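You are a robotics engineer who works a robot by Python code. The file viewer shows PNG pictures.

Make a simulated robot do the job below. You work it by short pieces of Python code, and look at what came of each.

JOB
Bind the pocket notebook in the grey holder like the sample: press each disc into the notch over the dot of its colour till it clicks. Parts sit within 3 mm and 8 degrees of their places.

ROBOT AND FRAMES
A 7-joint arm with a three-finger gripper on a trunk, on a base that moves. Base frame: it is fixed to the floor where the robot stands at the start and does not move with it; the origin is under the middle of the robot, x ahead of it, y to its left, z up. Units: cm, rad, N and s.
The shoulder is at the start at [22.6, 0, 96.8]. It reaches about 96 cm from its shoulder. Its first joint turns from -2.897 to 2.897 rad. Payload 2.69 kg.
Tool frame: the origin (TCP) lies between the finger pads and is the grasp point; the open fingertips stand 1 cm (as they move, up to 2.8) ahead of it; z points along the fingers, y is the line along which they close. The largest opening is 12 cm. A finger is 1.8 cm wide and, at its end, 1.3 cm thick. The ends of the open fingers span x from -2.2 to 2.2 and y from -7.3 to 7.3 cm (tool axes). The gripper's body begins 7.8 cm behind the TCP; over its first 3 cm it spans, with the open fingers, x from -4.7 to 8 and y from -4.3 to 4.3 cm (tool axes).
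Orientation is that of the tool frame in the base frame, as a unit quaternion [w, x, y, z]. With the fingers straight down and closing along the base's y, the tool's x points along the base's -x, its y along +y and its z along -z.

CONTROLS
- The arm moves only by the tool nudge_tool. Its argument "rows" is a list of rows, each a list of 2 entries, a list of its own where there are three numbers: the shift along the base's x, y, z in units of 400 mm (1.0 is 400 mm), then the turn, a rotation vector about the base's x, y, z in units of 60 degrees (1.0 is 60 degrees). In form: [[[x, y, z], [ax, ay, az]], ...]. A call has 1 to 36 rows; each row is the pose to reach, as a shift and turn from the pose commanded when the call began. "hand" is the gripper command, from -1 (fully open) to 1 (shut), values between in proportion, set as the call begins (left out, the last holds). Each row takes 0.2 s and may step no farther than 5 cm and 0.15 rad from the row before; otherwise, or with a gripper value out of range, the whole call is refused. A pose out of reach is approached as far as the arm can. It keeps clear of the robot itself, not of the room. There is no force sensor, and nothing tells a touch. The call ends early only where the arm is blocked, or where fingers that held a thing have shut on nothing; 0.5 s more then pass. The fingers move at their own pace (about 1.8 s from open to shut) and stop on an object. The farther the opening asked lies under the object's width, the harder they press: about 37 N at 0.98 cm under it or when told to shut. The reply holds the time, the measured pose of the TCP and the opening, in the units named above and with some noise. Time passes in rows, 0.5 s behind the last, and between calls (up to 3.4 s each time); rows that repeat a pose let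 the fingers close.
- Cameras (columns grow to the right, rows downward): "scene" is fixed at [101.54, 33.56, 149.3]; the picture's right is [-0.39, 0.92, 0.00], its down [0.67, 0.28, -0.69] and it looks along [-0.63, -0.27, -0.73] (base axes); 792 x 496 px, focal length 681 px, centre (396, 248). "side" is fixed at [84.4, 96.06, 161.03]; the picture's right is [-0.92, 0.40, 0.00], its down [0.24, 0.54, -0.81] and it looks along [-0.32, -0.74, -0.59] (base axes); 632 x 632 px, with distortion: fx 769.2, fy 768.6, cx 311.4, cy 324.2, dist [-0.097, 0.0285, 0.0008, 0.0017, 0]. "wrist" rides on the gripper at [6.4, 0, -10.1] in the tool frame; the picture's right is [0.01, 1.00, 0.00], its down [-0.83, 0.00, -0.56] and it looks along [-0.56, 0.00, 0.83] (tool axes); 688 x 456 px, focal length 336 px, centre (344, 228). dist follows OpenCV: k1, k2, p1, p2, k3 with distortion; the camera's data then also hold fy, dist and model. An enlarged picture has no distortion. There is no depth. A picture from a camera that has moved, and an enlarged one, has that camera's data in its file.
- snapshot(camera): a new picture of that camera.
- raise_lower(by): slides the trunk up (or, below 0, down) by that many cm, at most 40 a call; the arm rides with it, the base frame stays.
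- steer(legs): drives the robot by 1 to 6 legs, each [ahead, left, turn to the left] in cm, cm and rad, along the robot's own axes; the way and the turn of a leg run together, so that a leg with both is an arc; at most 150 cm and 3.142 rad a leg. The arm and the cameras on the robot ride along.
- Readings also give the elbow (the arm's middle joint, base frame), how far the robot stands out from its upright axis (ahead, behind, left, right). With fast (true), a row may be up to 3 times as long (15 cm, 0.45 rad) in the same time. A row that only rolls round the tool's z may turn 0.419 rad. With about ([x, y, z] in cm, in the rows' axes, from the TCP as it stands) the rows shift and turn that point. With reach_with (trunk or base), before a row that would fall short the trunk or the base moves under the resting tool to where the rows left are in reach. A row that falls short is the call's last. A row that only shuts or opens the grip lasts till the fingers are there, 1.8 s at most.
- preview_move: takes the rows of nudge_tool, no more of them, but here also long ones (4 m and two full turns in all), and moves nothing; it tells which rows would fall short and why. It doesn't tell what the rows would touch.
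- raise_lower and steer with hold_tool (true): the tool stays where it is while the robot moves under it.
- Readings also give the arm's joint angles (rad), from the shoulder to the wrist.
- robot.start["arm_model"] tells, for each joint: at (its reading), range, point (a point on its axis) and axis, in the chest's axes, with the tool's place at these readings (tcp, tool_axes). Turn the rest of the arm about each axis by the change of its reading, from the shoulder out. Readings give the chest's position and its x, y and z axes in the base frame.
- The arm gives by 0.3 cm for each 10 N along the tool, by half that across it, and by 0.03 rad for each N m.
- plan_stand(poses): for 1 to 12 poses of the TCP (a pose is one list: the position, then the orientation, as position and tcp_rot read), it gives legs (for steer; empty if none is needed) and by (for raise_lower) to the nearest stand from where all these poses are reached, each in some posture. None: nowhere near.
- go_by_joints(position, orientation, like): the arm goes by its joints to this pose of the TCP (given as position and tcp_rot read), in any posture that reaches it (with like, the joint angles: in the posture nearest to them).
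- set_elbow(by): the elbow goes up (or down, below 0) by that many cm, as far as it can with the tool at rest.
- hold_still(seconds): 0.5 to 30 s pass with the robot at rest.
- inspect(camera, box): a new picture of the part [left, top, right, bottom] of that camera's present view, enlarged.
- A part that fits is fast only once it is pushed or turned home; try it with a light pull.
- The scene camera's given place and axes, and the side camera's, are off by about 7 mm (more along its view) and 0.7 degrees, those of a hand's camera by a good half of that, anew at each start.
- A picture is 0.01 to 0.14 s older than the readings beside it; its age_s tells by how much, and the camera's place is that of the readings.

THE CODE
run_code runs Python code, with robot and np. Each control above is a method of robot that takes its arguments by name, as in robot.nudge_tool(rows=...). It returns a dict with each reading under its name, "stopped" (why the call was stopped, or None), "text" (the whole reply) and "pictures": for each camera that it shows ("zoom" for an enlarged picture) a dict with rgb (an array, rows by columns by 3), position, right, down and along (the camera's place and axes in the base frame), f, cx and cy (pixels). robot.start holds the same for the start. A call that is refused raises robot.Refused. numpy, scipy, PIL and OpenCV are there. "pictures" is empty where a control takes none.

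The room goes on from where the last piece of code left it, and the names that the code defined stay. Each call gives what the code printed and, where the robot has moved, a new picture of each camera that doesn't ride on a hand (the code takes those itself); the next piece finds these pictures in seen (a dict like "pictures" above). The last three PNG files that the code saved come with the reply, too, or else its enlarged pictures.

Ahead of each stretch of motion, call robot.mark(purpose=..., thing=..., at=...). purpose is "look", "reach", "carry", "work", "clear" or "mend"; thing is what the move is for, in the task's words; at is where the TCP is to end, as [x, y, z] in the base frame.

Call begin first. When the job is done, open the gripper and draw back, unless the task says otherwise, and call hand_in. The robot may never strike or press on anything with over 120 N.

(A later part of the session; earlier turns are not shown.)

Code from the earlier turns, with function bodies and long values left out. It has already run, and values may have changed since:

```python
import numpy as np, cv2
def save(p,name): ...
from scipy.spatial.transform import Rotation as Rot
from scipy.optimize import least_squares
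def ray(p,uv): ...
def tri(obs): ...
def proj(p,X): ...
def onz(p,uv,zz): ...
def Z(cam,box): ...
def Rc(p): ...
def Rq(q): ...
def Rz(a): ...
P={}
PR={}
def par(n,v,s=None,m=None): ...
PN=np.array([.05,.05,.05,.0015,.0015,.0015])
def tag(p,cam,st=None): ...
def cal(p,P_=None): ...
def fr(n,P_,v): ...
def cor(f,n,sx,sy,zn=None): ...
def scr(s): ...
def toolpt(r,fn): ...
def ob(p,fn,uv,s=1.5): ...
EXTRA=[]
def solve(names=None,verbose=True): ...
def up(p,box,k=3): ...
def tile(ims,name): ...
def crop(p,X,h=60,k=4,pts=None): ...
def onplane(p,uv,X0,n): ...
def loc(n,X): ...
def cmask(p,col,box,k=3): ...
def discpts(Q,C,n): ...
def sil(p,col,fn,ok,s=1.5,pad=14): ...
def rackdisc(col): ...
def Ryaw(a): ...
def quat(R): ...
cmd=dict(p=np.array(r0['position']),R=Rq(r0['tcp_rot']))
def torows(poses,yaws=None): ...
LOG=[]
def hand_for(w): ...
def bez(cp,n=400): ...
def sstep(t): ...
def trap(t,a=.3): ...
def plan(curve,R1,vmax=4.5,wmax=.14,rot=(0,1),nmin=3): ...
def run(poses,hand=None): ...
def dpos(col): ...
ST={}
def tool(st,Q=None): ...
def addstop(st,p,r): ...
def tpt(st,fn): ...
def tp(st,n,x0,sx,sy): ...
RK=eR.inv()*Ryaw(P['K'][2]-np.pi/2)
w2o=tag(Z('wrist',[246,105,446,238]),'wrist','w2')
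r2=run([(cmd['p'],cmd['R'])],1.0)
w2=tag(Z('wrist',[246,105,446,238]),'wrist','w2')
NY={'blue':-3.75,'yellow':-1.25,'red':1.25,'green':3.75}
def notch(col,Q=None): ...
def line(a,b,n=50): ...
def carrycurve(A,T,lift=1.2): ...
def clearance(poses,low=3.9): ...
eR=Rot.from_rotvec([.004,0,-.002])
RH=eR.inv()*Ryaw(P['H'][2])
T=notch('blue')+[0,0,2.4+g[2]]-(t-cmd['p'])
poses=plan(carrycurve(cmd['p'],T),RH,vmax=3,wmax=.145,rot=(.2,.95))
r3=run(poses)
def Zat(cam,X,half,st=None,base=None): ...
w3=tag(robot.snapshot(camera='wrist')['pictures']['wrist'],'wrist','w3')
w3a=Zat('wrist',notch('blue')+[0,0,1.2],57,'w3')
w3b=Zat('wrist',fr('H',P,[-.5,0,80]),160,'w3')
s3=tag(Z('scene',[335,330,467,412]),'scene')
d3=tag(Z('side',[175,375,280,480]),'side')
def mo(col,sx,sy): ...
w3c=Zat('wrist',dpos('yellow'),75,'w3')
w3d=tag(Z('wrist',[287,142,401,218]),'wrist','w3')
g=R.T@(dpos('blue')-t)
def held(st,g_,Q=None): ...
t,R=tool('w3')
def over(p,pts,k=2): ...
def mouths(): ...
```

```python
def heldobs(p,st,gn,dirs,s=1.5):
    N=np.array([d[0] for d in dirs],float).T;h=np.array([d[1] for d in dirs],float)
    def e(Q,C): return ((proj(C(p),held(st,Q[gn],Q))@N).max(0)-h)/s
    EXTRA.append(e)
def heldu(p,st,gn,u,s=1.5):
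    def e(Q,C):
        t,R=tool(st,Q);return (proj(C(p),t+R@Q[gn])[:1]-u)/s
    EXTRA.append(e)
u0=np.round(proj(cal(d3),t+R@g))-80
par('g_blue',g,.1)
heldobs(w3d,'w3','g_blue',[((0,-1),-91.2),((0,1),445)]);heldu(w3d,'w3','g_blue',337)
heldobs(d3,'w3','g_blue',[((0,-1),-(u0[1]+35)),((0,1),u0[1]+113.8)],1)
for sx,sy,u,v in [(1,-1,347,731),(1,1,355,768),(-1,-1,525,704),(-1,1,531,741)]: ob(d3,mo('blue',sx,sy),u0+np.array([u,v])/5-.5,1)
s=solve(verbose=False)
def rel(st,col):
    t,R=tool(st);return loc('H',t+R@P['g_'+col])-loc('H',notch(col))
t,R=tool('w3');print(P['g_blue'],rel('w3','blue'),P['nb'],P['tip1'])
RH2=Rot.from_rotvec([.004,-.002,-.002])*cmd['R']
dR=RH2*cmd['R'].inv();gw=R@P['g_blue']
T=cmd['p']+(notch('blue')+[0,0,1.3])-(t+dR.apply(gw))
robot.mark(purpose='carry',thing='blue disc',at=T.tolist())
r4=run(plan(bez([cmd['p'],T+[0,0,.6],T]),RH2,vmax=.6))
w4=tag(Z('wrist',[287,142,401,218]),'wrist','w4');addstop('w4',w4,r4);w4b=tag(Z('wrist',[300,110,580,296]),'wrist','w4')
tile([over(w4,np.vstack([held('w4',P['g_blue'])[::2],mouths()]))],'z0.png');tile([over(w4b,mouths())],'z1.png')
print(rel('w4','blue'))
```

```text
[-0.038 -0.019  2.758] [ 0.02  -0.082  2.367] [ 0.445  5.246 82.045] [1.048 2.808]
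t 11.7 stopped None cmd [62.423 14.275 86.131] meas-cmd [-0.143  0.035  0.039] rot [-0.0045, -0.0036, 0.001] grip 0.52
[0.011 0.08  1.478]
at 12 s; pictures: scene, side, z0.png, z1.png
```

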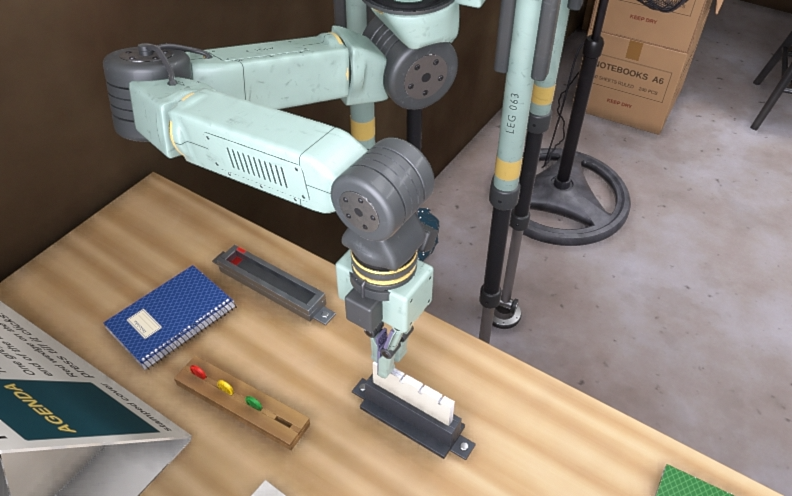

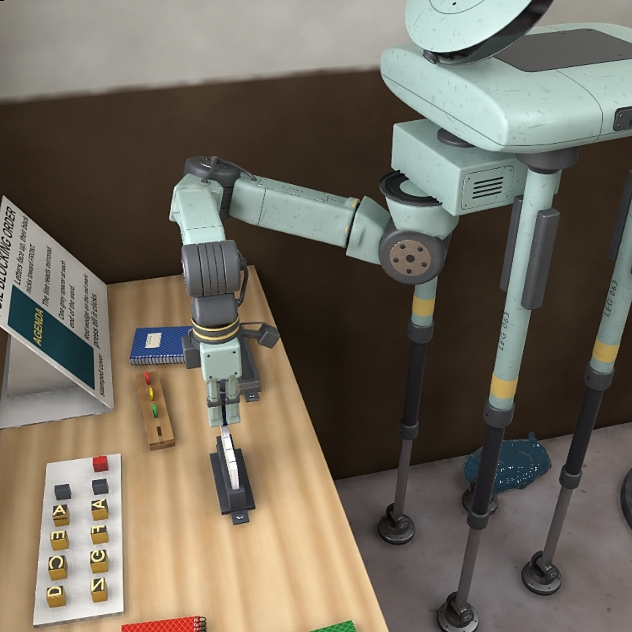

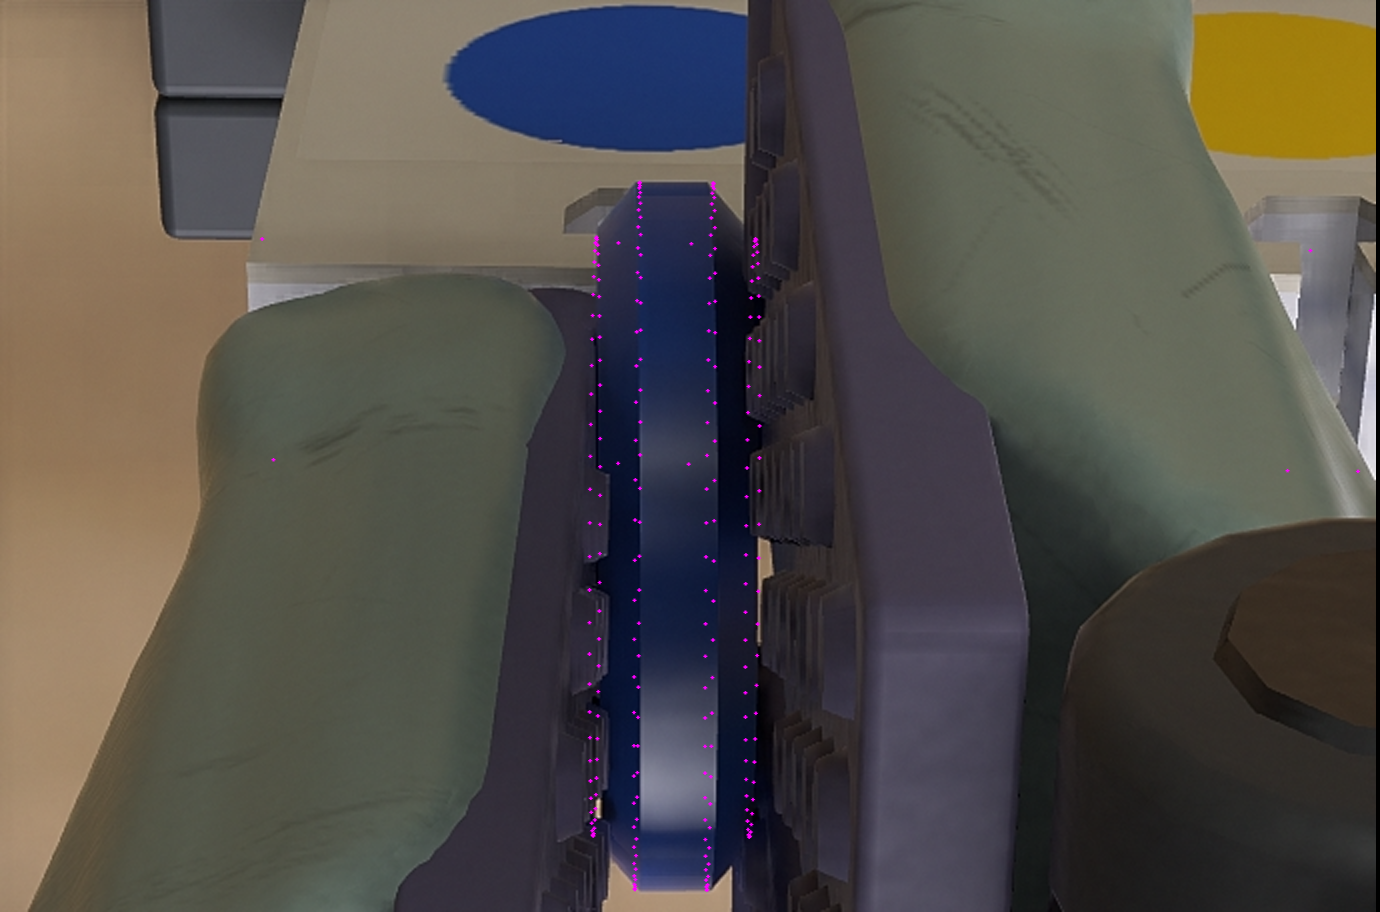

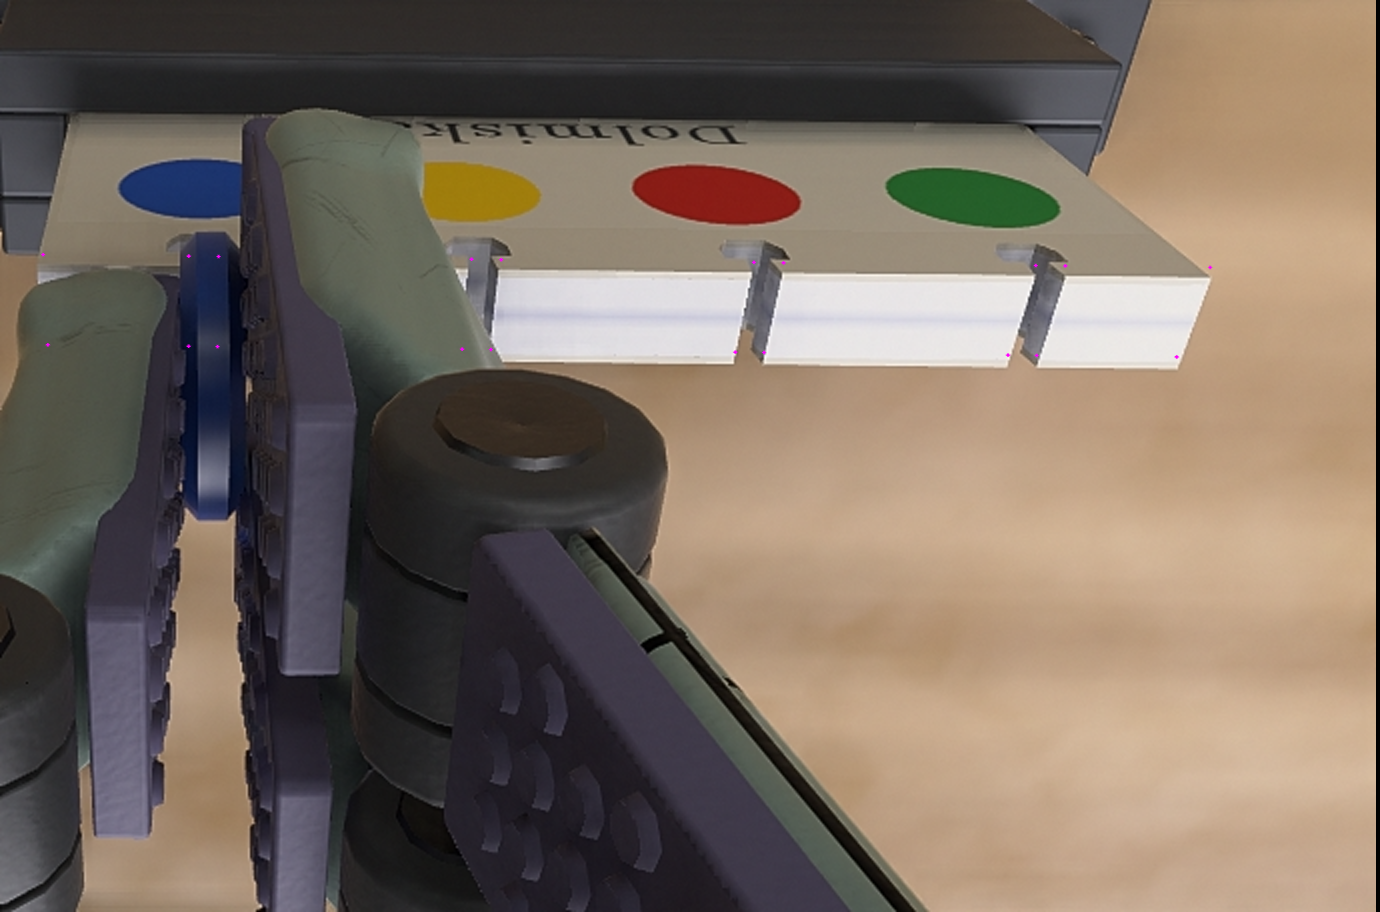

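```python
PN[:]=[.07,.07,.07,.002,.002,.002]
for st in ST: PR[st]=(np.zeros(6),PN.copy())
def ob2(p,fn,u,v,s=1): ob(p,fn,((u+.5)/2-.5,(v+.5)/2-.5),s)
ob2(w4,cor('H','nb',-1,-1),247,262,1.5);ob2(w4,mo('yellow',-1,-1),1298,275,1.5);ob2(w4,cor('H','hb',1,-1),163,237,3)
for n,sx,sy,u,v in [('nb',-1,-1,38,264),('nb',-1,1,1210,277),('nb',1,1,1177,369),('hb',-1,1,1121,64)]: ob2(w4b,cor('H',n,sx,sy),u,v)
for n,sx,sy,u,v in [('yellow',-1,-1,466,269),('yellow',-1,1,498,270),('red',-1,-1,751,272),('red',-1,1,781,272),('red',1,-1,734,363),('red',1,1,762,364),('green',-1,-1,1034,275),('green',-1,1,1065,276),('green',1,-1,1008,366),('green',1,1,1036,367)]: ob2(w4b,mo(n,sx,sy),u,v)
s=solve(['w4'])
t,R=tool('w4');print(rel('w4','blue'),'tool-cmd',t-cmd['p'],Rot.from_matrix(R@cmd['R'].as_matrix().T).as_rotvec())
for l in LOG: print(l[1]['joint angles'],l[1]['chest position'])
w4c=tag(Z('wrist',[240,50,580,275]),'wrist','w4')
def holderpts(): return np.array([cor('H',n,sx,sy)(P) for n in('hb','bp','tab') for sx in(-1,1) for sy in(-1,1)]+[scr(-1)(P)])
tile([over(w4c,np.vstack([mouths(),holderpts()]))],'z0.png')
d4=tag(Z('side',[175,375,280,480]),'side');s4=tag(Z('scene',[335,330,467,412]),'scene')
tile([crop(d4,notch('blue')+[0,0,1],70,5,np.vstack([held('w4',P['g_blue'])[::3],mouths()])),crop(s4,notch('blue')+[0,0,1],116,3,np.vstack([held('w4',P['g_blue'])[::3],mouths()]))],'z1.png')
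```

```text
w4 [0.0448, -0.0974, 0.086, 0.0007, 0.0002, -0.0008] +- [0.02  0.021 0.019 0.001 0.001 0.001]
rms 0.4608884108431767
[-0.031  0.126  1.348] tool-cmd [-0.088 -0.003  0.019] [-0.004 -0.003  0.001]
[0.855, 1.742, -1.459, 1.861, -1.375, 1.625, -0.435] [12.61, 0.02, 96.71]
[0.852, 1.7, -1.52, 1.869, -1.431, 1.58, -0.443] [12.61, 0.02, 96.71]
[0.852, 1.7, -1.52, 1.869, -1.431, 1.58, -0.443] [12.61, 0.02, 96.71]
[0.691, 1.758, -1.312, 2.012, -1.286, 1.724, -1.607] [12.52, 0.11, 96.84]
[0.691, 1.747, -1.33, 2.028, -1.311, 1.707, -1.597] [12.51, 0.1, 96.84]
at 12 s; pictures: z0.png, z1.png
```

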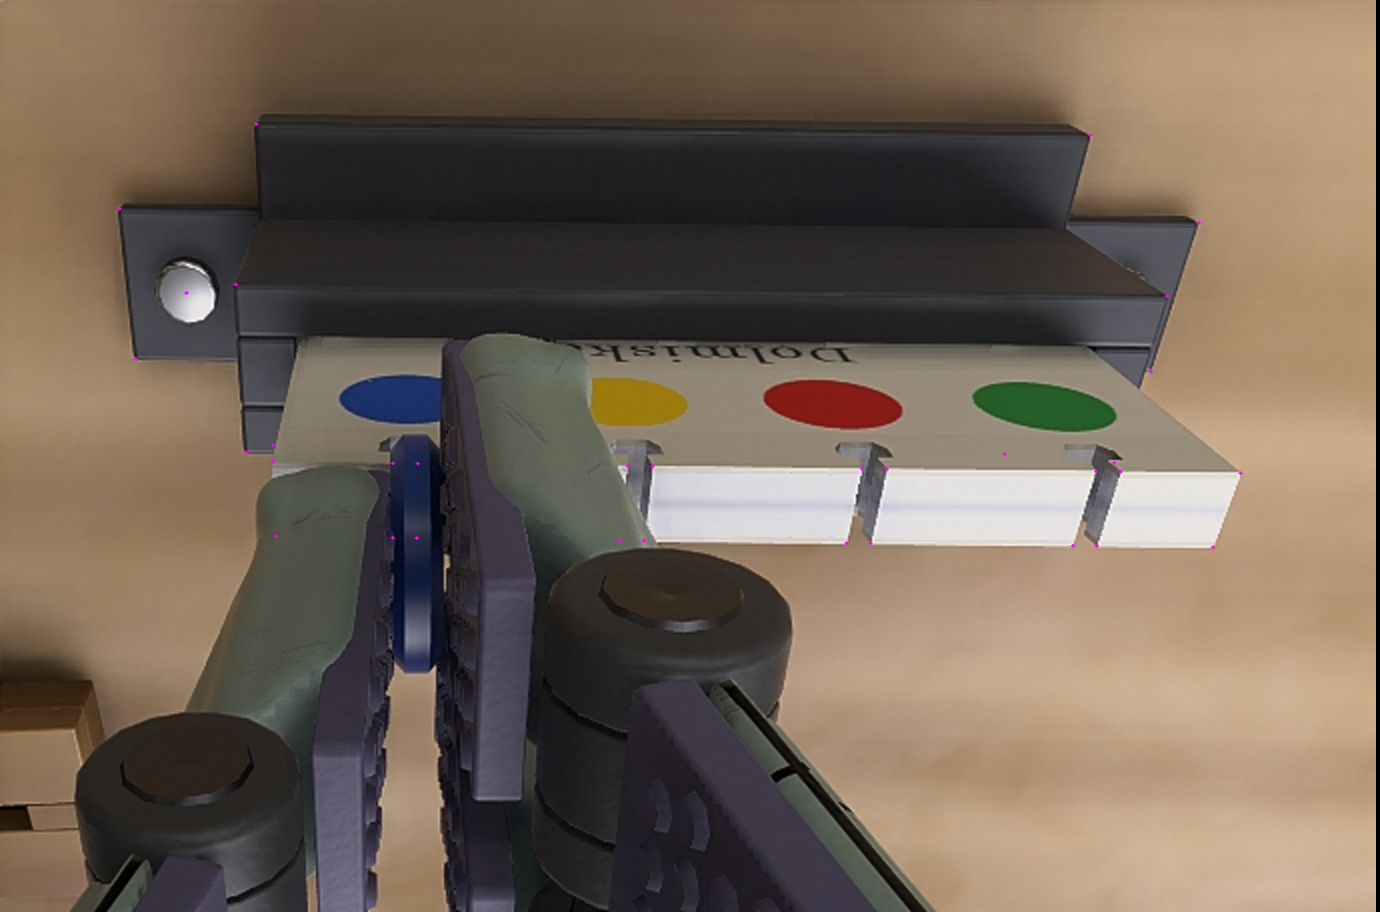

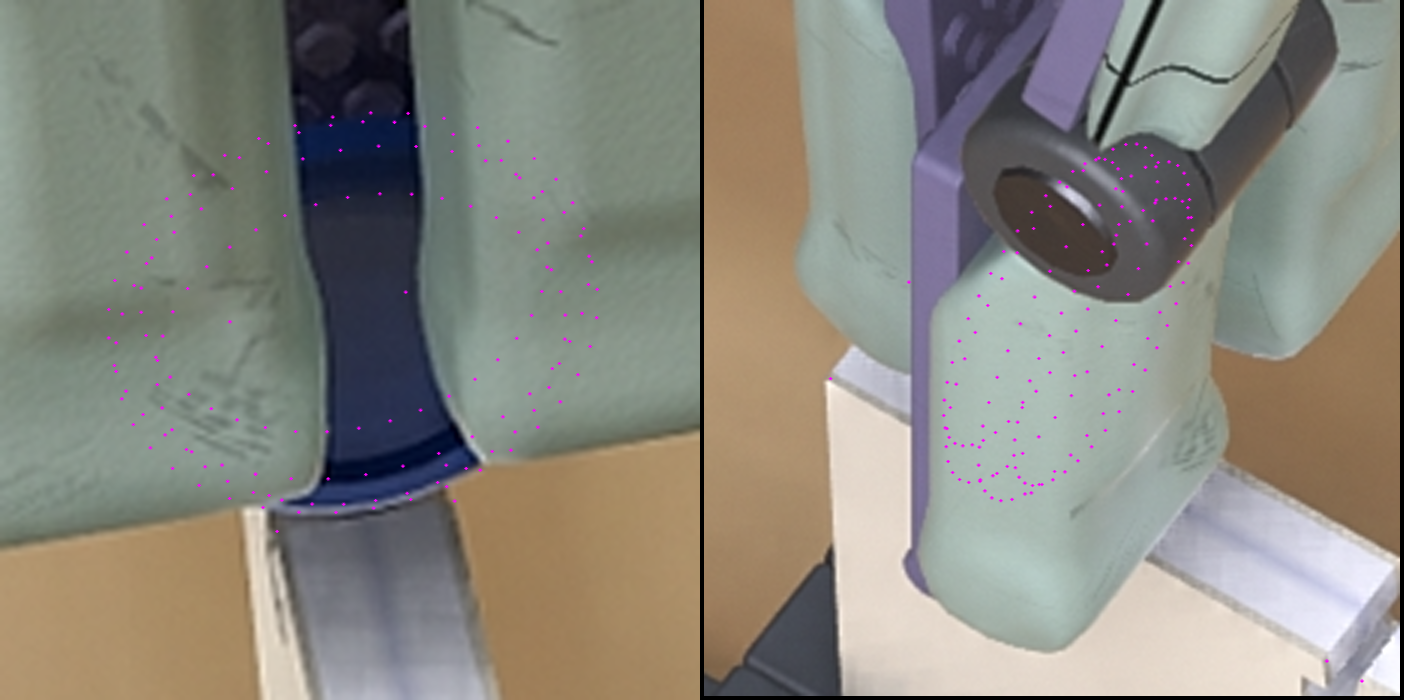

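```python
RHm=Rz(P['H'][2])
A=cmd['p'].copy();lat=RHm@np.array([.02,-.11,0])
zs=[.05,.2,.45,.7,.95,1.2,1.37]
robot.mark(purpose='work',thing='blue disc',at=(A+lat-[0,0,.87]).tolist())
r5=run([(A+lat-[0,0,z_],cmd['R']) for z_ in zs])
w5=tag(Z('wrist',[287,142,401,218]),'wrist','w5');addstop('w5',w5,r5);w5c=tag(Z('wrist',[240,50,580,275]),'wrist','w5')
d5=tag(Z('side',[175,375,280,480]),'side');s5=tag(Z('scene',[335,330,467,412]),'scene')
tile([over(w5,np.vstack([held('w5',P['g_blue'])[::2],mouths()]))],'z0.png');tile([over(w5c,np.vstack([mouths(),holderpts()]))],'z1.png')
tile([crop(d5,notch('blue')+[0,0,1],70,5,np.vstack([held('w5',P['g_blue'])[::3],mouths()])),crop(s5,notch('blue')+[0,0,1],116,3,mouths())],'z2.png')
print(rel('w5','blue'))
```

```text
t 13.2 stopped None cmd [62.423 14.163 84.761] meas-cmd [-0.123  0.057  0.379] rot [-0.0025, -0.0038, 0.003] grip 0.52
[ 0.058 -0.077  0.41 ]
at 13 s; pictures: scene, side, z0.png, z1.png, z2.png
```

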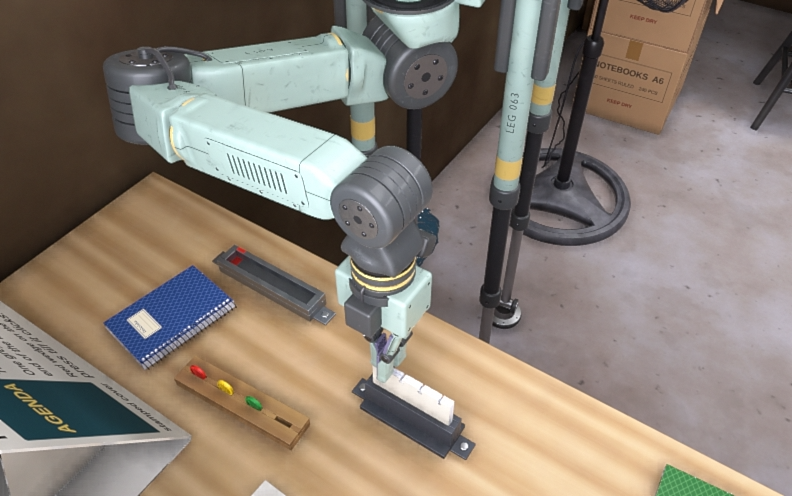

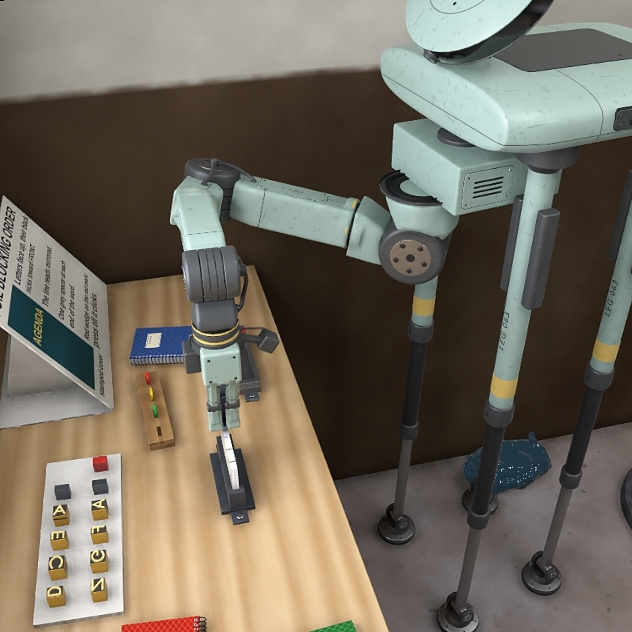

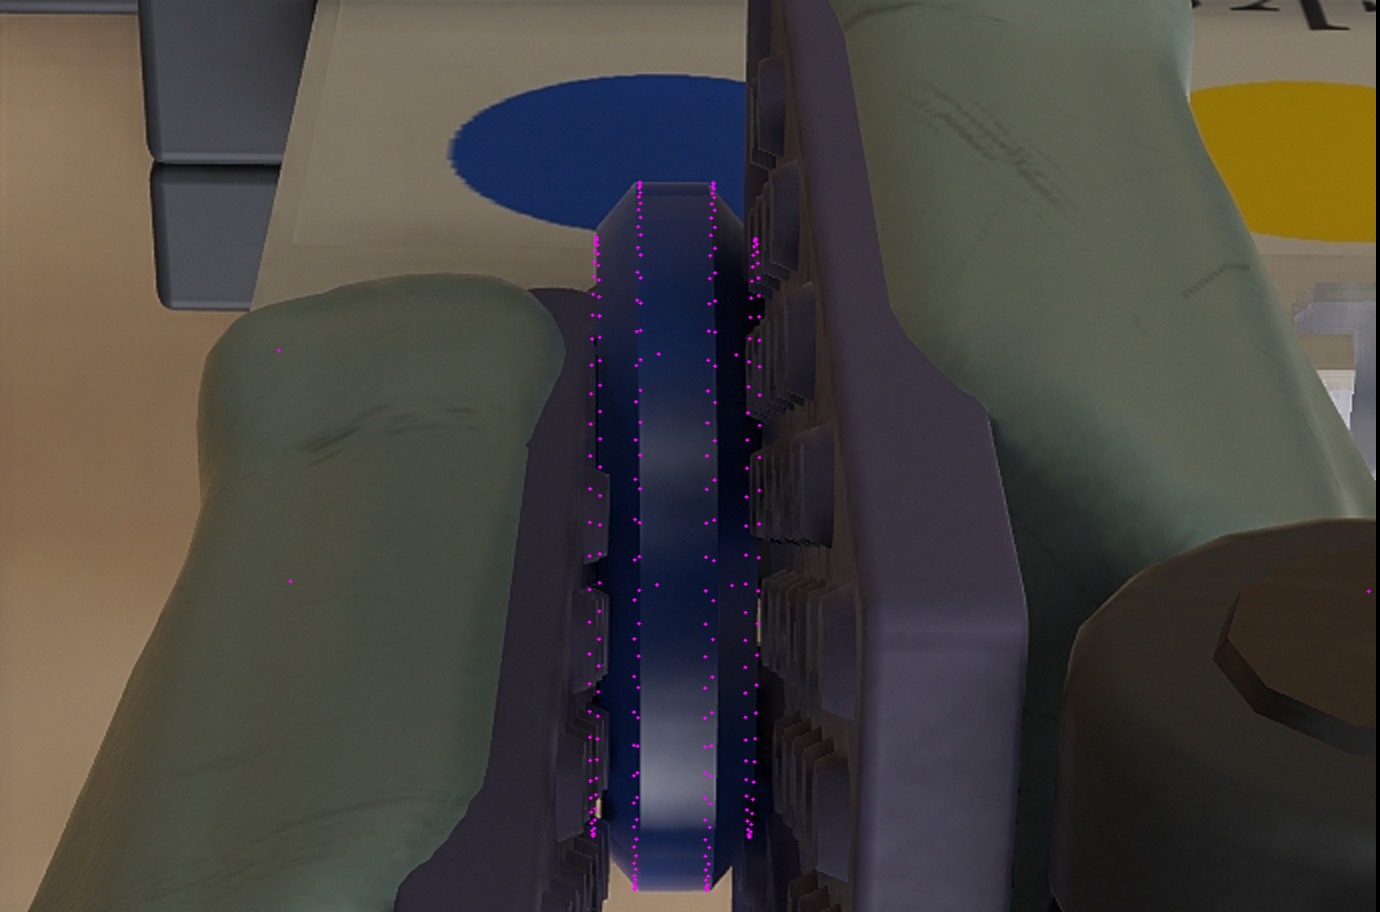

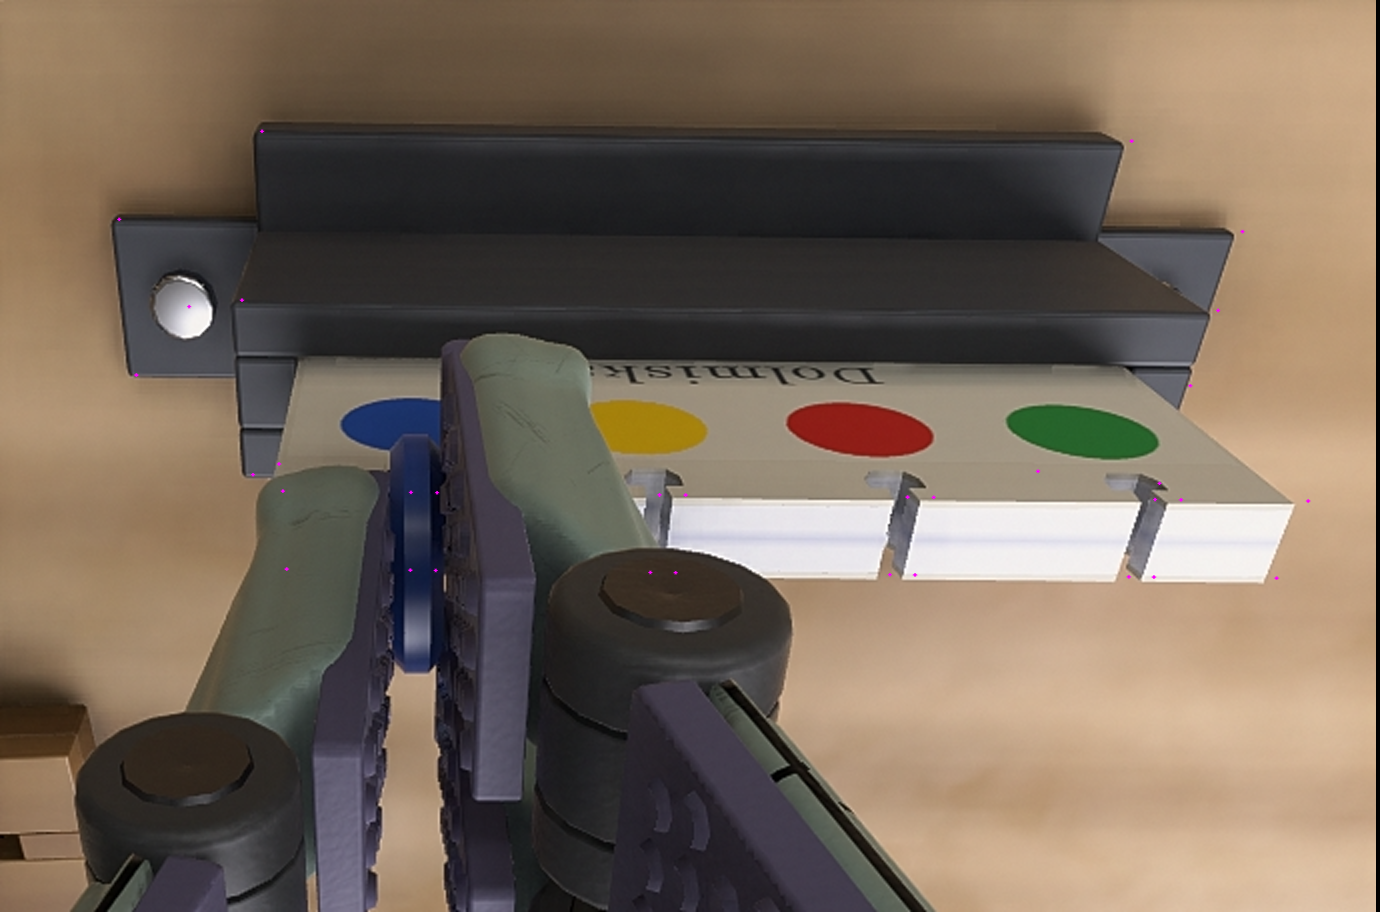

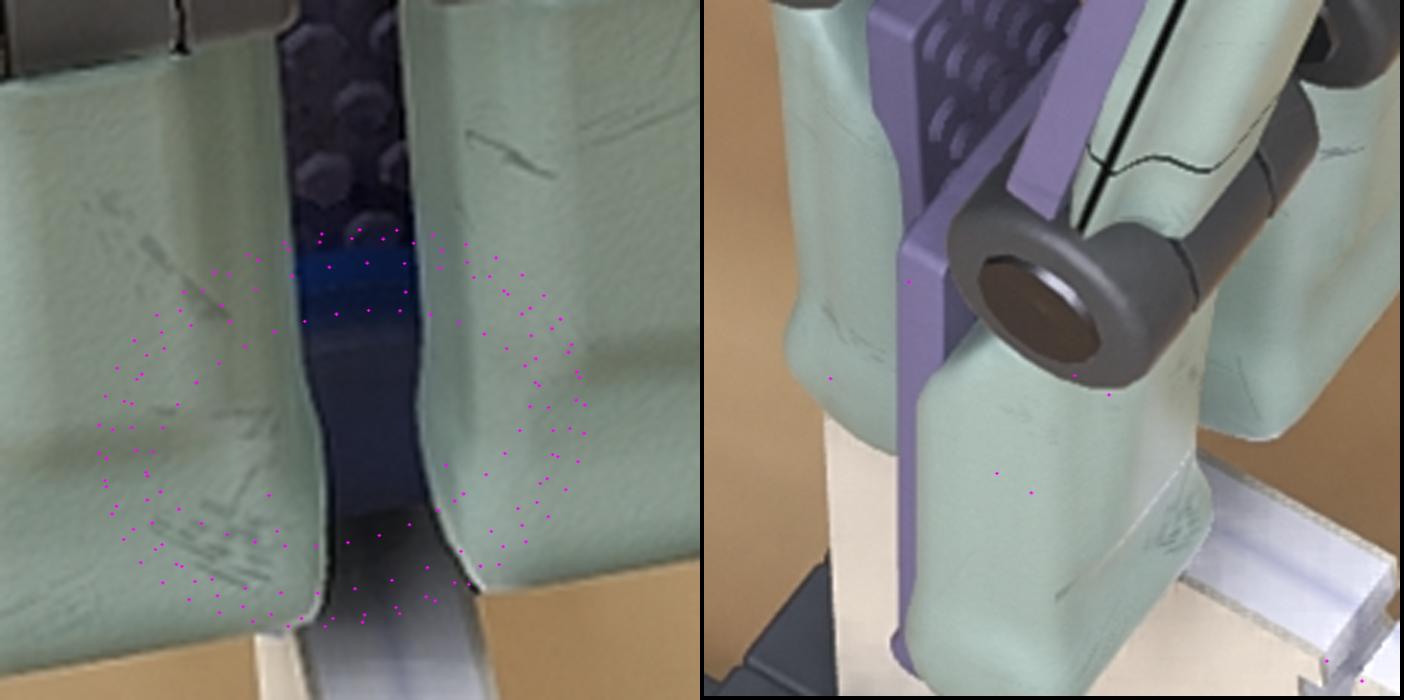

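```python
from scipy.ndimage import map_coordinates
par('dot',[.8,80.05],np.array([.2,.5]))
FM=np.array([[300,166],[333,163],[335,154],[346,154],[346,130],[389,130],[389,160],[402,183],[440,190],[440,230],[600,456],[100,456],[258,225],[286,220]],np.float32)
def samples(Q):
    X=[];D=[]
    def seg(a,b,n):
        a=np.array(a,float);b=np.array(b,float)
        for f in (np.arange(n)+1)/(n+1): X.append(a+(b-a)*f);D.append((b-a)/np.linalg.norm(b-a))
    tn,ln,zn=Q['nb'];m=Q['mouth'][0];ys=np.array([-1.5,-.5,.5,1.5])*Q['pitch'][0]
    e=[-ln]+[y+s_*m for y in ys for s_ in(-1,1)]+[ln]
    for i in range(5):
        for sx in(-1,1): seg([sx*tn,e[2*i],zn],[sx*tn,e[2*i+1],zn],5)
    for y in e: seg([-tn,y,zn],[tn,y,zn],3)
    for sy in(-1,1): seg([-tn,sy*ln,zn],[-tn,sy*ln,Q['hb'][2]],6)
    for y in ys:
        for a_ in np.linspace(0,2*np.pi,16,endpoint=False):
            X.append(np.array([-tn,y+Q['dot'][0]*np.cos(a_),Q['dot'][1]+Q['dot'][0]*np.sin(a_)]));D.append(np.array([0,-np.sin(a_),np.cos(a_)]))
    w_,l_,z_=Q['bp'];seg([-w_,-l_,Q['z0'][0]],[-w_,l_,Q['z0'][0]],12)
    for sy in(-1,1):
        seg([-w_,sy*l_,z_],[-1.3,sy*l_,z_],4);a_,b_,c_=Q['tab'];seg([-a_,sy*b_,c_],[0,sy*b_,c_],4);seg([-a_,sy*b_,Q['z0'][0]],[-a_,sy*(l_+.3),Q['z0'][0]],3)
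    X=np.array(X);return fr('H',Q,X),fr('H',Q,X+.01*np.array(D))
def edgeterm(p,rng,placed=(),s=1.0):
    X,X2=samples(P);c_=cal(p);uv=proj(c_,X);tg=proj(c_,X2)-uv;tg/=np.linalg.norm(tg,axis=1)[:,None];n=np.stack([-tg[:,1],tg[:,0]],1)
    full=(uv-[p['cx'],p['cy']])*335.6/p['f']+[344,228];H,W=p['rgb'].shape[:2]
    ok=np.array([cv2.pointPolygonTest(FM,(float(a_),float(b_)),True)<-2 for a_,b_ in full])&(uv[:,0]>rng+2)&(uv[:,0]<W-rng-2)&(uv[:,1]>rng+2)&(uv[:,1]<H-rng-2)
    for col in placed:
        hull=cv2.convexHull(proj(c_,discpts(P,notch(col)+[0,0,.45],RHm[:,1])).astype(np.float32))
        ok&=np.array([cv2.pointPolygonTest(hull,(float(a_),float(b_)),True)<-5 for a_,b_ in uv])
    im=cv2.GaussianBlur(p['rgb'].astype(np.float32),(0,0),.8);ts=np.arange(-rng-1,rng+1.01,.125)
    Pp=uv[:,None]+ts[None,:,None]*n[:,None]-.5
    pr=np.stack([map_coordinates(im[...,k],[Pp[...,1],Pp[...,0]],order=3,mode='nearest') for k in range(3)],-1)
    gr=np.linalg.norm(pr[:,8:]-pr[:,:-8],axis=-1);k=gr.argmax(1);ok&=(gr.max(1)>6)&(k>0)&(k<gr.shape[1]-1)
    m=uv+ts[k+4][:,None]*n
    return lambda Q,C:(((proj(C(p),samples(Q)[0])-m)*n).sum(1)/s)[ok]
def locate(p,placed=(),extra=()):
    st=p['st'];names=[st]+list(extra);sz=np.cumsum([0]+[len(P[n]) for n in names])
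    for rng in (9,5,2.5,2):
        e=edgeterm(p,rng,placed)
        def un(x): return {**P,**{n:x[sz[i]:sz[i+1]] for i,n in enumerate(names)}}
        def res(x): Q=un(x);return np.r_[e(Q,lambda q:cal(q,Q)),x[:6]/PN]
        s=least_squares(res,np.concatenate([P[n] for n in names]),loss='cauchy',f_scale=rng/3,x_scale='jac');P.update(un(s.x))
    print(' locate',st,len(s.fun),'mad',np.round(np.median(np.abs(s.fun)),2),np.round(P[st],4).tolist());return e
e4=locate(w4c,extra=['dot']);print(P['dot'],rel('w4','blue'))
e3=locate(w3b);print(rel('w3','blue'))
e5=locate(w5c);print(rel('w5','blue'))
EXTRA+= [e3,e4,e5]
for d_,st,top,bot in((d4,'w4',118,519),(d5,'w5',245,None)):
    u0=np.round(proj(cal(d_),notch('blue')+[0,0,1]))-70
    heldobs(d_,st,'g_blue',[((0,-1),-(u0[1]+top/5))]+([((0,1),u0[1]+bot/5)] if bot else []),1)
import time;t0=time.time()
s=solve();print(time.time()-t0)
for st in('w3','w4','w5'):
    t,R=tool(st);print(st,rel(st,'blue'),t-ST[st][2]['p'],Rot.from_matrix(R@Ryaw(P['H'][2]).as_matrix().T).as_rotvec())
```

```text
locate w4 145 mad 0.24 [0.0291, -0.1228, 0.1276, -0.0006, 0.0014, -0.0003]
[ 0.802 80.128] [-0.013  0.128  1.307]
 locate w3 155 mad 0.25 [0.0136, -0.0144, 0.0543, -0.0014, 0.0019, -0.0006]
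[ 0.043 -0.076  2.343]
 locate w5 142 mad 0.23 [0.1568, -0.0675, 0.0069, -0.0026, -0.0011, -0.0016]
[0.038 0.061 0.384]
scene [-0.5352, 0.259, -0.1258, -0.0035, -0.0111, -0.0058] +- [0.204 0.221 0.138 0.003 0.002 0.001]
side [0.008, 0.2937, 0.0186, 0.0089, 0.0026, 0.005] +- [0.205 0.175 0.209 0.001 0.002 0.002]
wrist [-0.0319, -0.1566, 0.4778, 0.0002, 0.003, -0.0024] +- [0.036 0.05  0.069 0.001 0.001 0.002]
w0 [0.0526, -0.0147, -0.048, -0.0003, 0.0001, 0.0007] +- [0.056 0.049 0.053 0.001 0.001 0.001]
H [63.0398, 17.8641, -0.1728] +- [0.034 0.032 0.002]
nb [0.4542, 5.2438, 82.0472] +- [0.002 0.011 0.074]
hb [1.1549, 6.0596, 78.0063] +- [0.01  0.014 0.078]
bp [2.4823, 6.08, 74.6027] +- [0.009 0.012 0.081]
tab [1.1748, 8.2769, 74.2098] +- [0.009 0.015 0.08 ]
scr [7.3028, 74.5134] +- [0.021 0.084]
K [69.7628, -2.2631, -0.1115] +- [0.043 0.049 0.002]
rk [1.9808, 8.9864, 75.4763] +- [0.009 0.025 0.084]
z0 [73.9064] +- [0.083]
tip [0.9148, 6.0176, 1.0059] +- [0.019 0.034 0.064]
disc [1.1981, 0.1242, 1.015, 0.2684] +- [0.006 0.008 0.02  0.009]
dz [0.52] +- [0.032]
d_red [0.006, -6.5935] +- [0.015 0.03 ]
d_yellow [-0.0004, -2.2047] +- [0.012 0.026]
d_green [0.0068, 2.215] +- [0.01  0.025]
d_blue [0.0074, 6.6216] +- [0.009 0.027]
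gm [6.3592, -0.0069, -10.1218, 0.0001, 0.0001, -0.0002] +- [0.03  0.03  0.03  0.001 0.001 0.001]
w1 [-0.042, -0.0076, 0.0159, 0.0016, -0.0008, -0.0012] +- [0.045 0.039 0.037 0.001 0.001 0.001]
tip1 [1.048, 2.8037] +- [0.022 0.079]
w2 [-0.1075, 0.054, -0.0249, -0.0002, -0.0009, 0.0008] +- [0.045 0.039 0.046 0.001 0.002 0.002]
pitch [2.5398] +- [0.006]
w3 [-0.0074, 0.0071, 0.0104, -0.0004, 0.0014, 0.0004] +- [0.034 0.034 0.031 0.001 0.001 0.001]
mouth [0.1353] +- [0.003]
g_blue [-0.0402, -0.0161, 2.7619] +- [0.029 0.02  0.069]
w4 [0.0139, -0.0984, 0.0904, 0.0004, 0.001, 0.0001] +- [0.034 0.034 0.032 0.001 0.001 0.001]
w5 [0.1162, -0.0351, -0.0246, -0.0012, -0.0002, -0.0012] +- [0.036 0.034 0.032 0.001 0.001 0.001]
dot [0.8035, 80.1357] +- [0.004 0.075]
rms 0.41084700703934185
5.064188480377197
w3 [ 0.019 -0.08   2.367] [-0.075 -0.136 -0.022] [-0.005  0.002  0.004]
w4 [-0.031  0.129  1.327] [-0.097  0.001  0.005] [-0.003 -0.005  0.003]
w5 [0.025 0.055 0.401] [-0.058  0.029  0.449] [-0.003 -0.006  0.003]
at 13 s; pictures: none, as the robot has not moved
```

```python
def wbox(col):
    base=tag(robot.snapshot(camera='wrist')['pictures']['wrist'],'wrist');u,v=proj(cal(base),fr('H',P,[0,0,80]))
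    return [u-170,50,u+170,275]
def measure(st,r,col,placed=()):
    p=tag(Z('wrist',wbox(col)),'wrist',st);addstop(st,p,r);e=locate(p,placed);t,R=tool(st)
    print(st,'disc rel notch',rel(st,col),'tool-cmd (holder axes)',RHm.T@(t-cmd['p']),'rot',Rot.from_matrix(R@Ryaw(P['H'][2]).as_matrix().T).as_rotvec())
    return p
T=cmd['p']+[0,0,.63]
robot.mark(purpose='work',thing='blue disc',at=T.tolist())
r6=run([(cmd['p']+[0,0,z_],cmd['R']) for z_ in(.3,.52,.63)])
w6c=measure('w6',r6,'blue');w6=tag(Z('wrist',[287,142,401,218]),'wrist','w6')
tile([over(w6,held('w6',P['g_blue'])[::4],1),over(w6c,mouths(),1)],'z0.png')
```

```text
t 14.3 stopped None cmd [62.423 14.163 85.391] meas-cmd [ 0.067 -0.043 -0.001] rot [-0.0043, -0.0016, 0.001] grip 0.52
 locate w6 142 mad 0.24 [0.2139, -0.272, -0.0443, -0.008, 0.0001, -0.0002]
w6 disc rel notch [-0.006 -0.001  0.48 ] tool-cmd (holder axes) [-0.108 -0.036 -0.102] rot [-0.005 -0.011  0.003]
at 14 s; pictures: scene, side, z0.png
```

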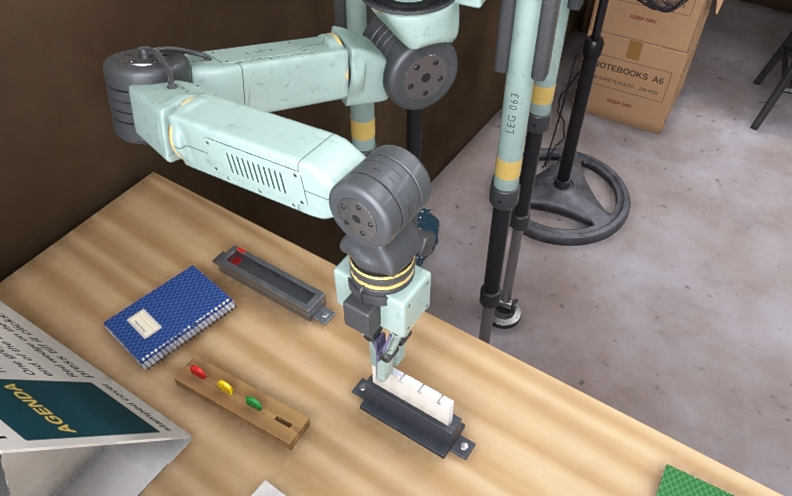

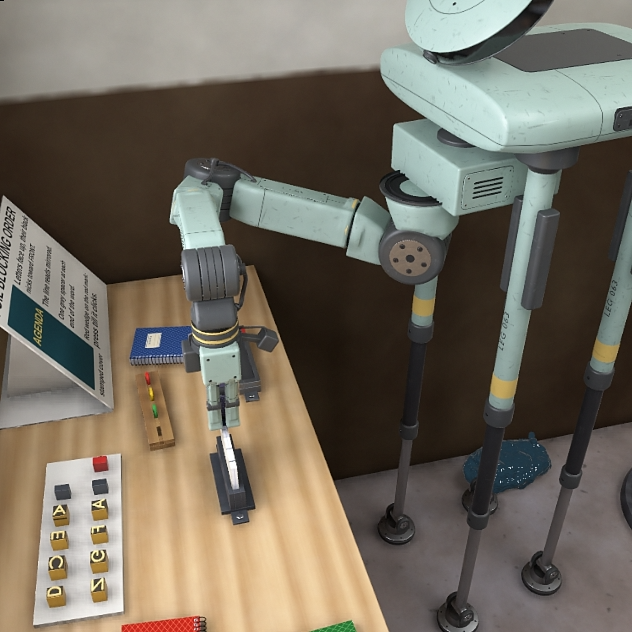

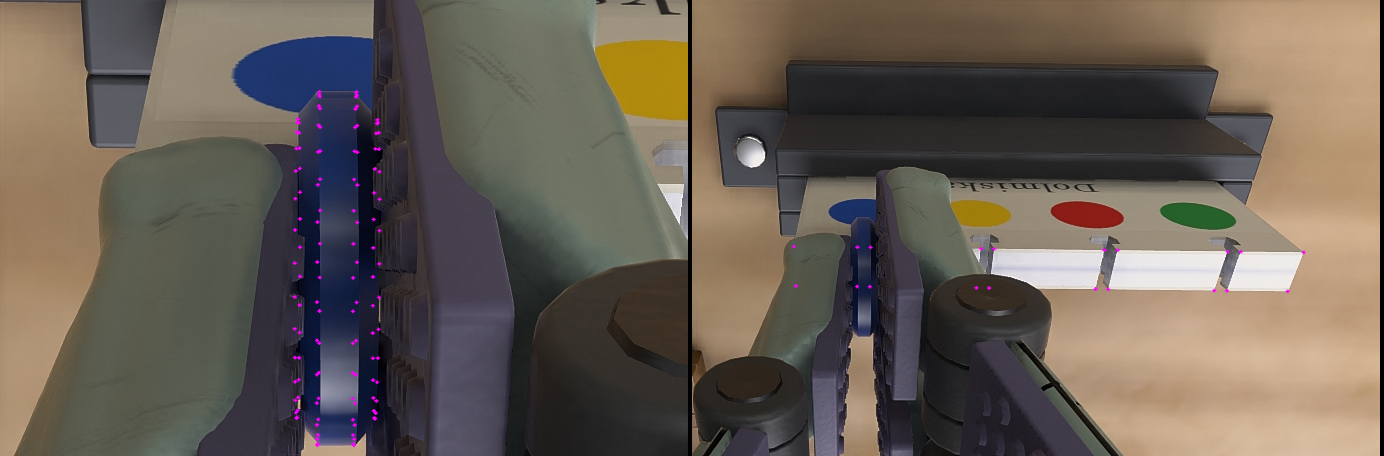

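```python
s6=tag(Z('scene',[335,330,467,412]),'scene');d6=tag(Z('side',[175,375,280,480]),'side')
def shift(p,q,box):
    f=lambda x:cv2.GaussianBlur(cv2.cvtColor(x['rgb'],cv2.COLOR_RGB2GRAY).astype(np.float32),(0,0),1)
    a_,b_=f(p),f(q);T_=a_[box[1]:box[3],box[0]:box[2]];m=45
    x0,y0=max(0,box[0]-m),max(0,box[1]-m)
    c_=cv2.matchTemplate(b_[y0:box[3]+m,x0:box[2]+m],T_,cv2.TM_CCOEFF_NORMED);j,i=np.unravel_index(c_.argmax(),c_.shape)
    W=np.array([[1,0,x0+i],[0,1,y0+j]],np.float32)
    _,W=cv2.findTransformECC(T_,b_,W,cv2.MOTION_TRANSLATION,(3,50,1e-5),None,1);return W[:,2]-box[:2]
for n,q in(('s4',s4),('s5',s5),('s6',s6)): print(n,'nb',shift(s3,q,[600,370,740,480]),shift(s3,q,[480,310,560,400]),'holder',shift(s3,q,[90,280,200,480]))
print('finger s5->s6',shift(s5,s6,[235,130,350,310]),'side',shift(d5,d6,[190,150,400,330]))
print('finger s4->s5',shift(s4,s5,[240,110,350,285]),'side',shift(d4,d5,[190,130,400,300]))
print('nb side',shift(d3,d6,[300,430,400,600]),shift(d3,d5,[300,430,400,600]))
tile([s5['rgb'],s6['rgb']],'z0.png');tile([over(w6c,np.vstack([samples(P)[0],holderpts()]))],'z1.png')
```

```text
s4 nb [0.005 0.009] [0.    0.025] holder [-0.004 -0.007]
s5 nb [-1.195 -0.62 ] [-1.244 -0.426] holder [-0.026 -0.006]
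s6 nb [-3.321 -1.913] [-3.487 -1.826] holder [-0.006 -0.009]
finger s5->s6 [-4.547 -4.852] side [-2.095 -6.225]
finger s4->s5 [-4.973 28.844] side [ 0.004 26.724]
nb side [-2.   -3.18] [-0.135 -0.593]
at 14 s; pictures: z0.png, z1.png
```

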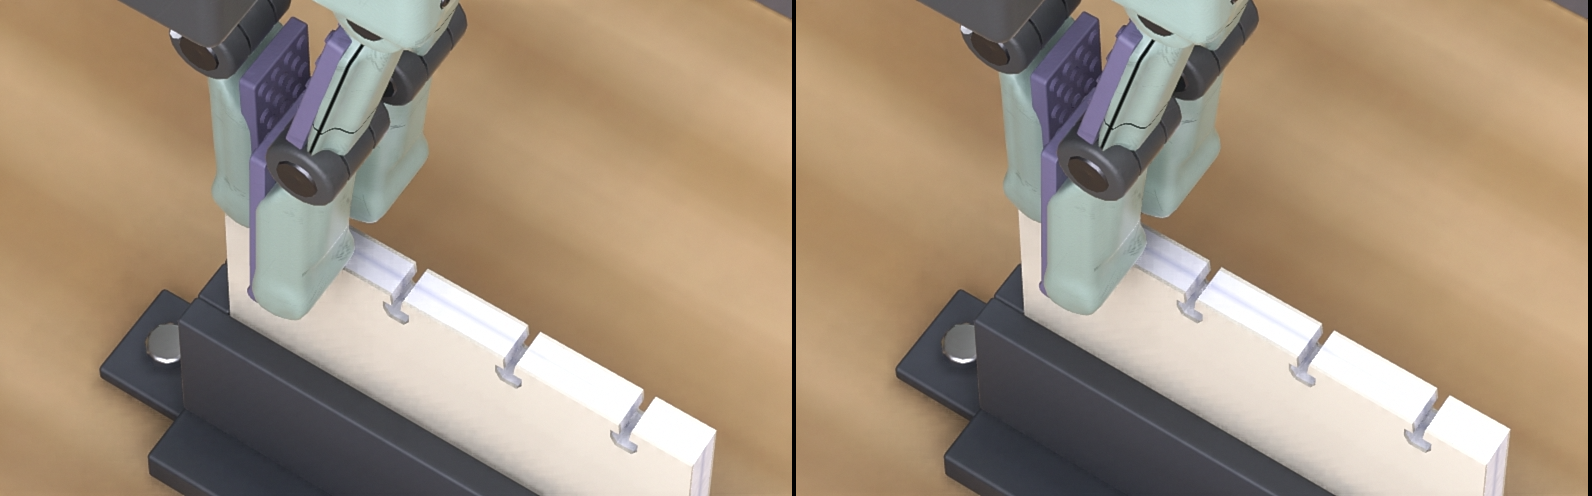

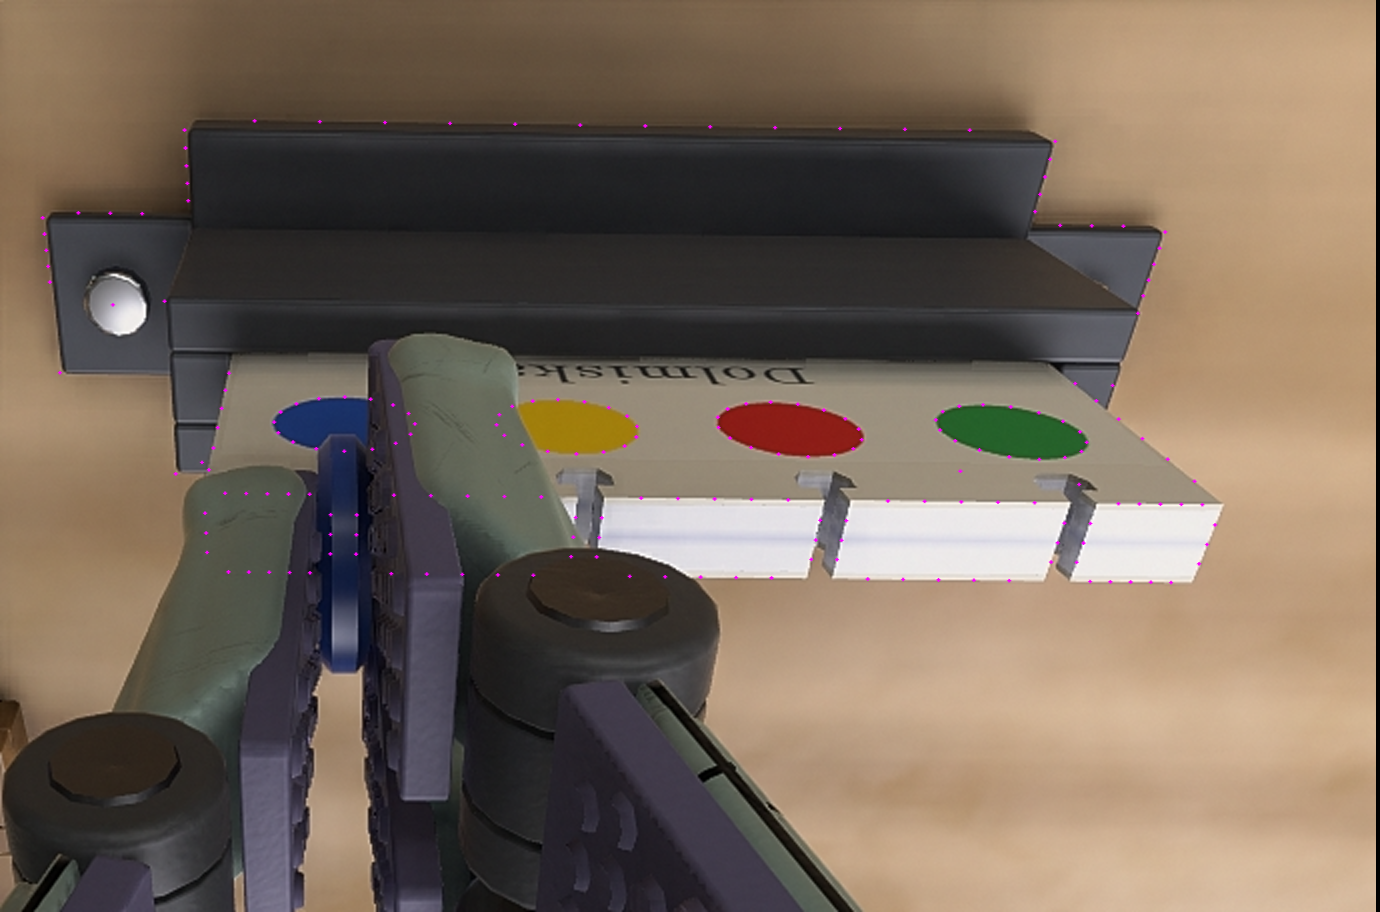

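```python
EXTRA.remove(e5);EXTRA.pop()  # drop terms in which the notebook had shifted
s=solve([n for n in P if n not in('w5','w6')],verbose=False)
print(P['H'],P['nb'],P['g_blue'],P['tip1'],P['rk'])
for st in('w1','w2','w3','w4'):
    t,R=tool(st);print(st,t-ST[st][2]['p'],Rot.from_matrix(R@ST[st][2]['R'].as_matrix().T).as_rotvec())
t,R=tool('w2');offK=t-ST['w2'][2]['p'];print(R.T@(dpos('blue')-t))
def release(col,w=1.5,lift=2.4):
    A=cmd['p'].copy();robot.mark(purpose='clear',thing=col+' disc',at=(A+[0,0,lift]).tolist())
    return run([(A,cmd['R'])]+plan(line(A,A+[0,0,lift]),cmd['R'],vmax=1.3),hand_for(w))
def graspcmd(col): return ST['w2'][2]['p']+(dpos(col)-dpos('blue'))+[0,-.03,-.04]
def reachplan(col):
    A=cmd['p'].copy();T=graspcmd(col);T1=T+[0,0,2.0]
    cv=np.vstack([bez([A,A+[0,0,1.5]+.25*(T-A)*[1,1,0],[T[0],T[1],A[2]+.5],T1])[:-1],line(T1,T)])
    return plan(cv,RK,vmax=3,wmax=.145,rot=(0.03,.8)),T
r=release('blue')
sR=tag(Z('scene',[335,330,467,412]),'scene');dR=tag(Z('side',[175,375,280,480]),'side');wR=tag(Z('wrist',[287,122,401,198]),'wrist')
print('nb',shift(s3,sR,[600,370,740,480]),shift(d3,dR,[300,430,400,600]))
tile([sR['rgb'],dR['rgb']],'z0.png');save(wR,'z1.png')
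poses,T=reachplan('yellow');print(len(poses),clearance(poses,2.85))
```

```text
[63.037 17.876 -0.173] [ 0.454  5.242 82.056] [-0.036 -0.018  2.758] [1.049 2.807] [ 1.98   8.982 75.483]
w1 [-0.064 -0.051 -0.027] [ 0.004 -0.    -0.003]
w2 [-0.053 -0.016  0.125] [ 0.005 -0.001  0.001]
w3 [-0.071 -0.121 -0.021] [-0.001  0.002 -0.   ]
w4 [-0.093  0.015  0.007] [-0.004 -0.003  0.001]
[-0.056 -0.007  2.878]
t 15.6 stopped None cmd [62.423 14.163 87.791] meas-cmd [0.057 0.167 0.119] rot [-0.0043, -0.0016, 0.001] grip 1.51
nb [-1.341 -0.055] [-0.65  -0.498]
17 [ 2.942  3.089  3.289  3.409  3.69   4.667  6.343  8.29  10.103 11.711 13.132 14.422 15.134 15.289 15.289 15.289 15.289]
at 16 s; pictures: scene, side, z0.png, z1.png
```

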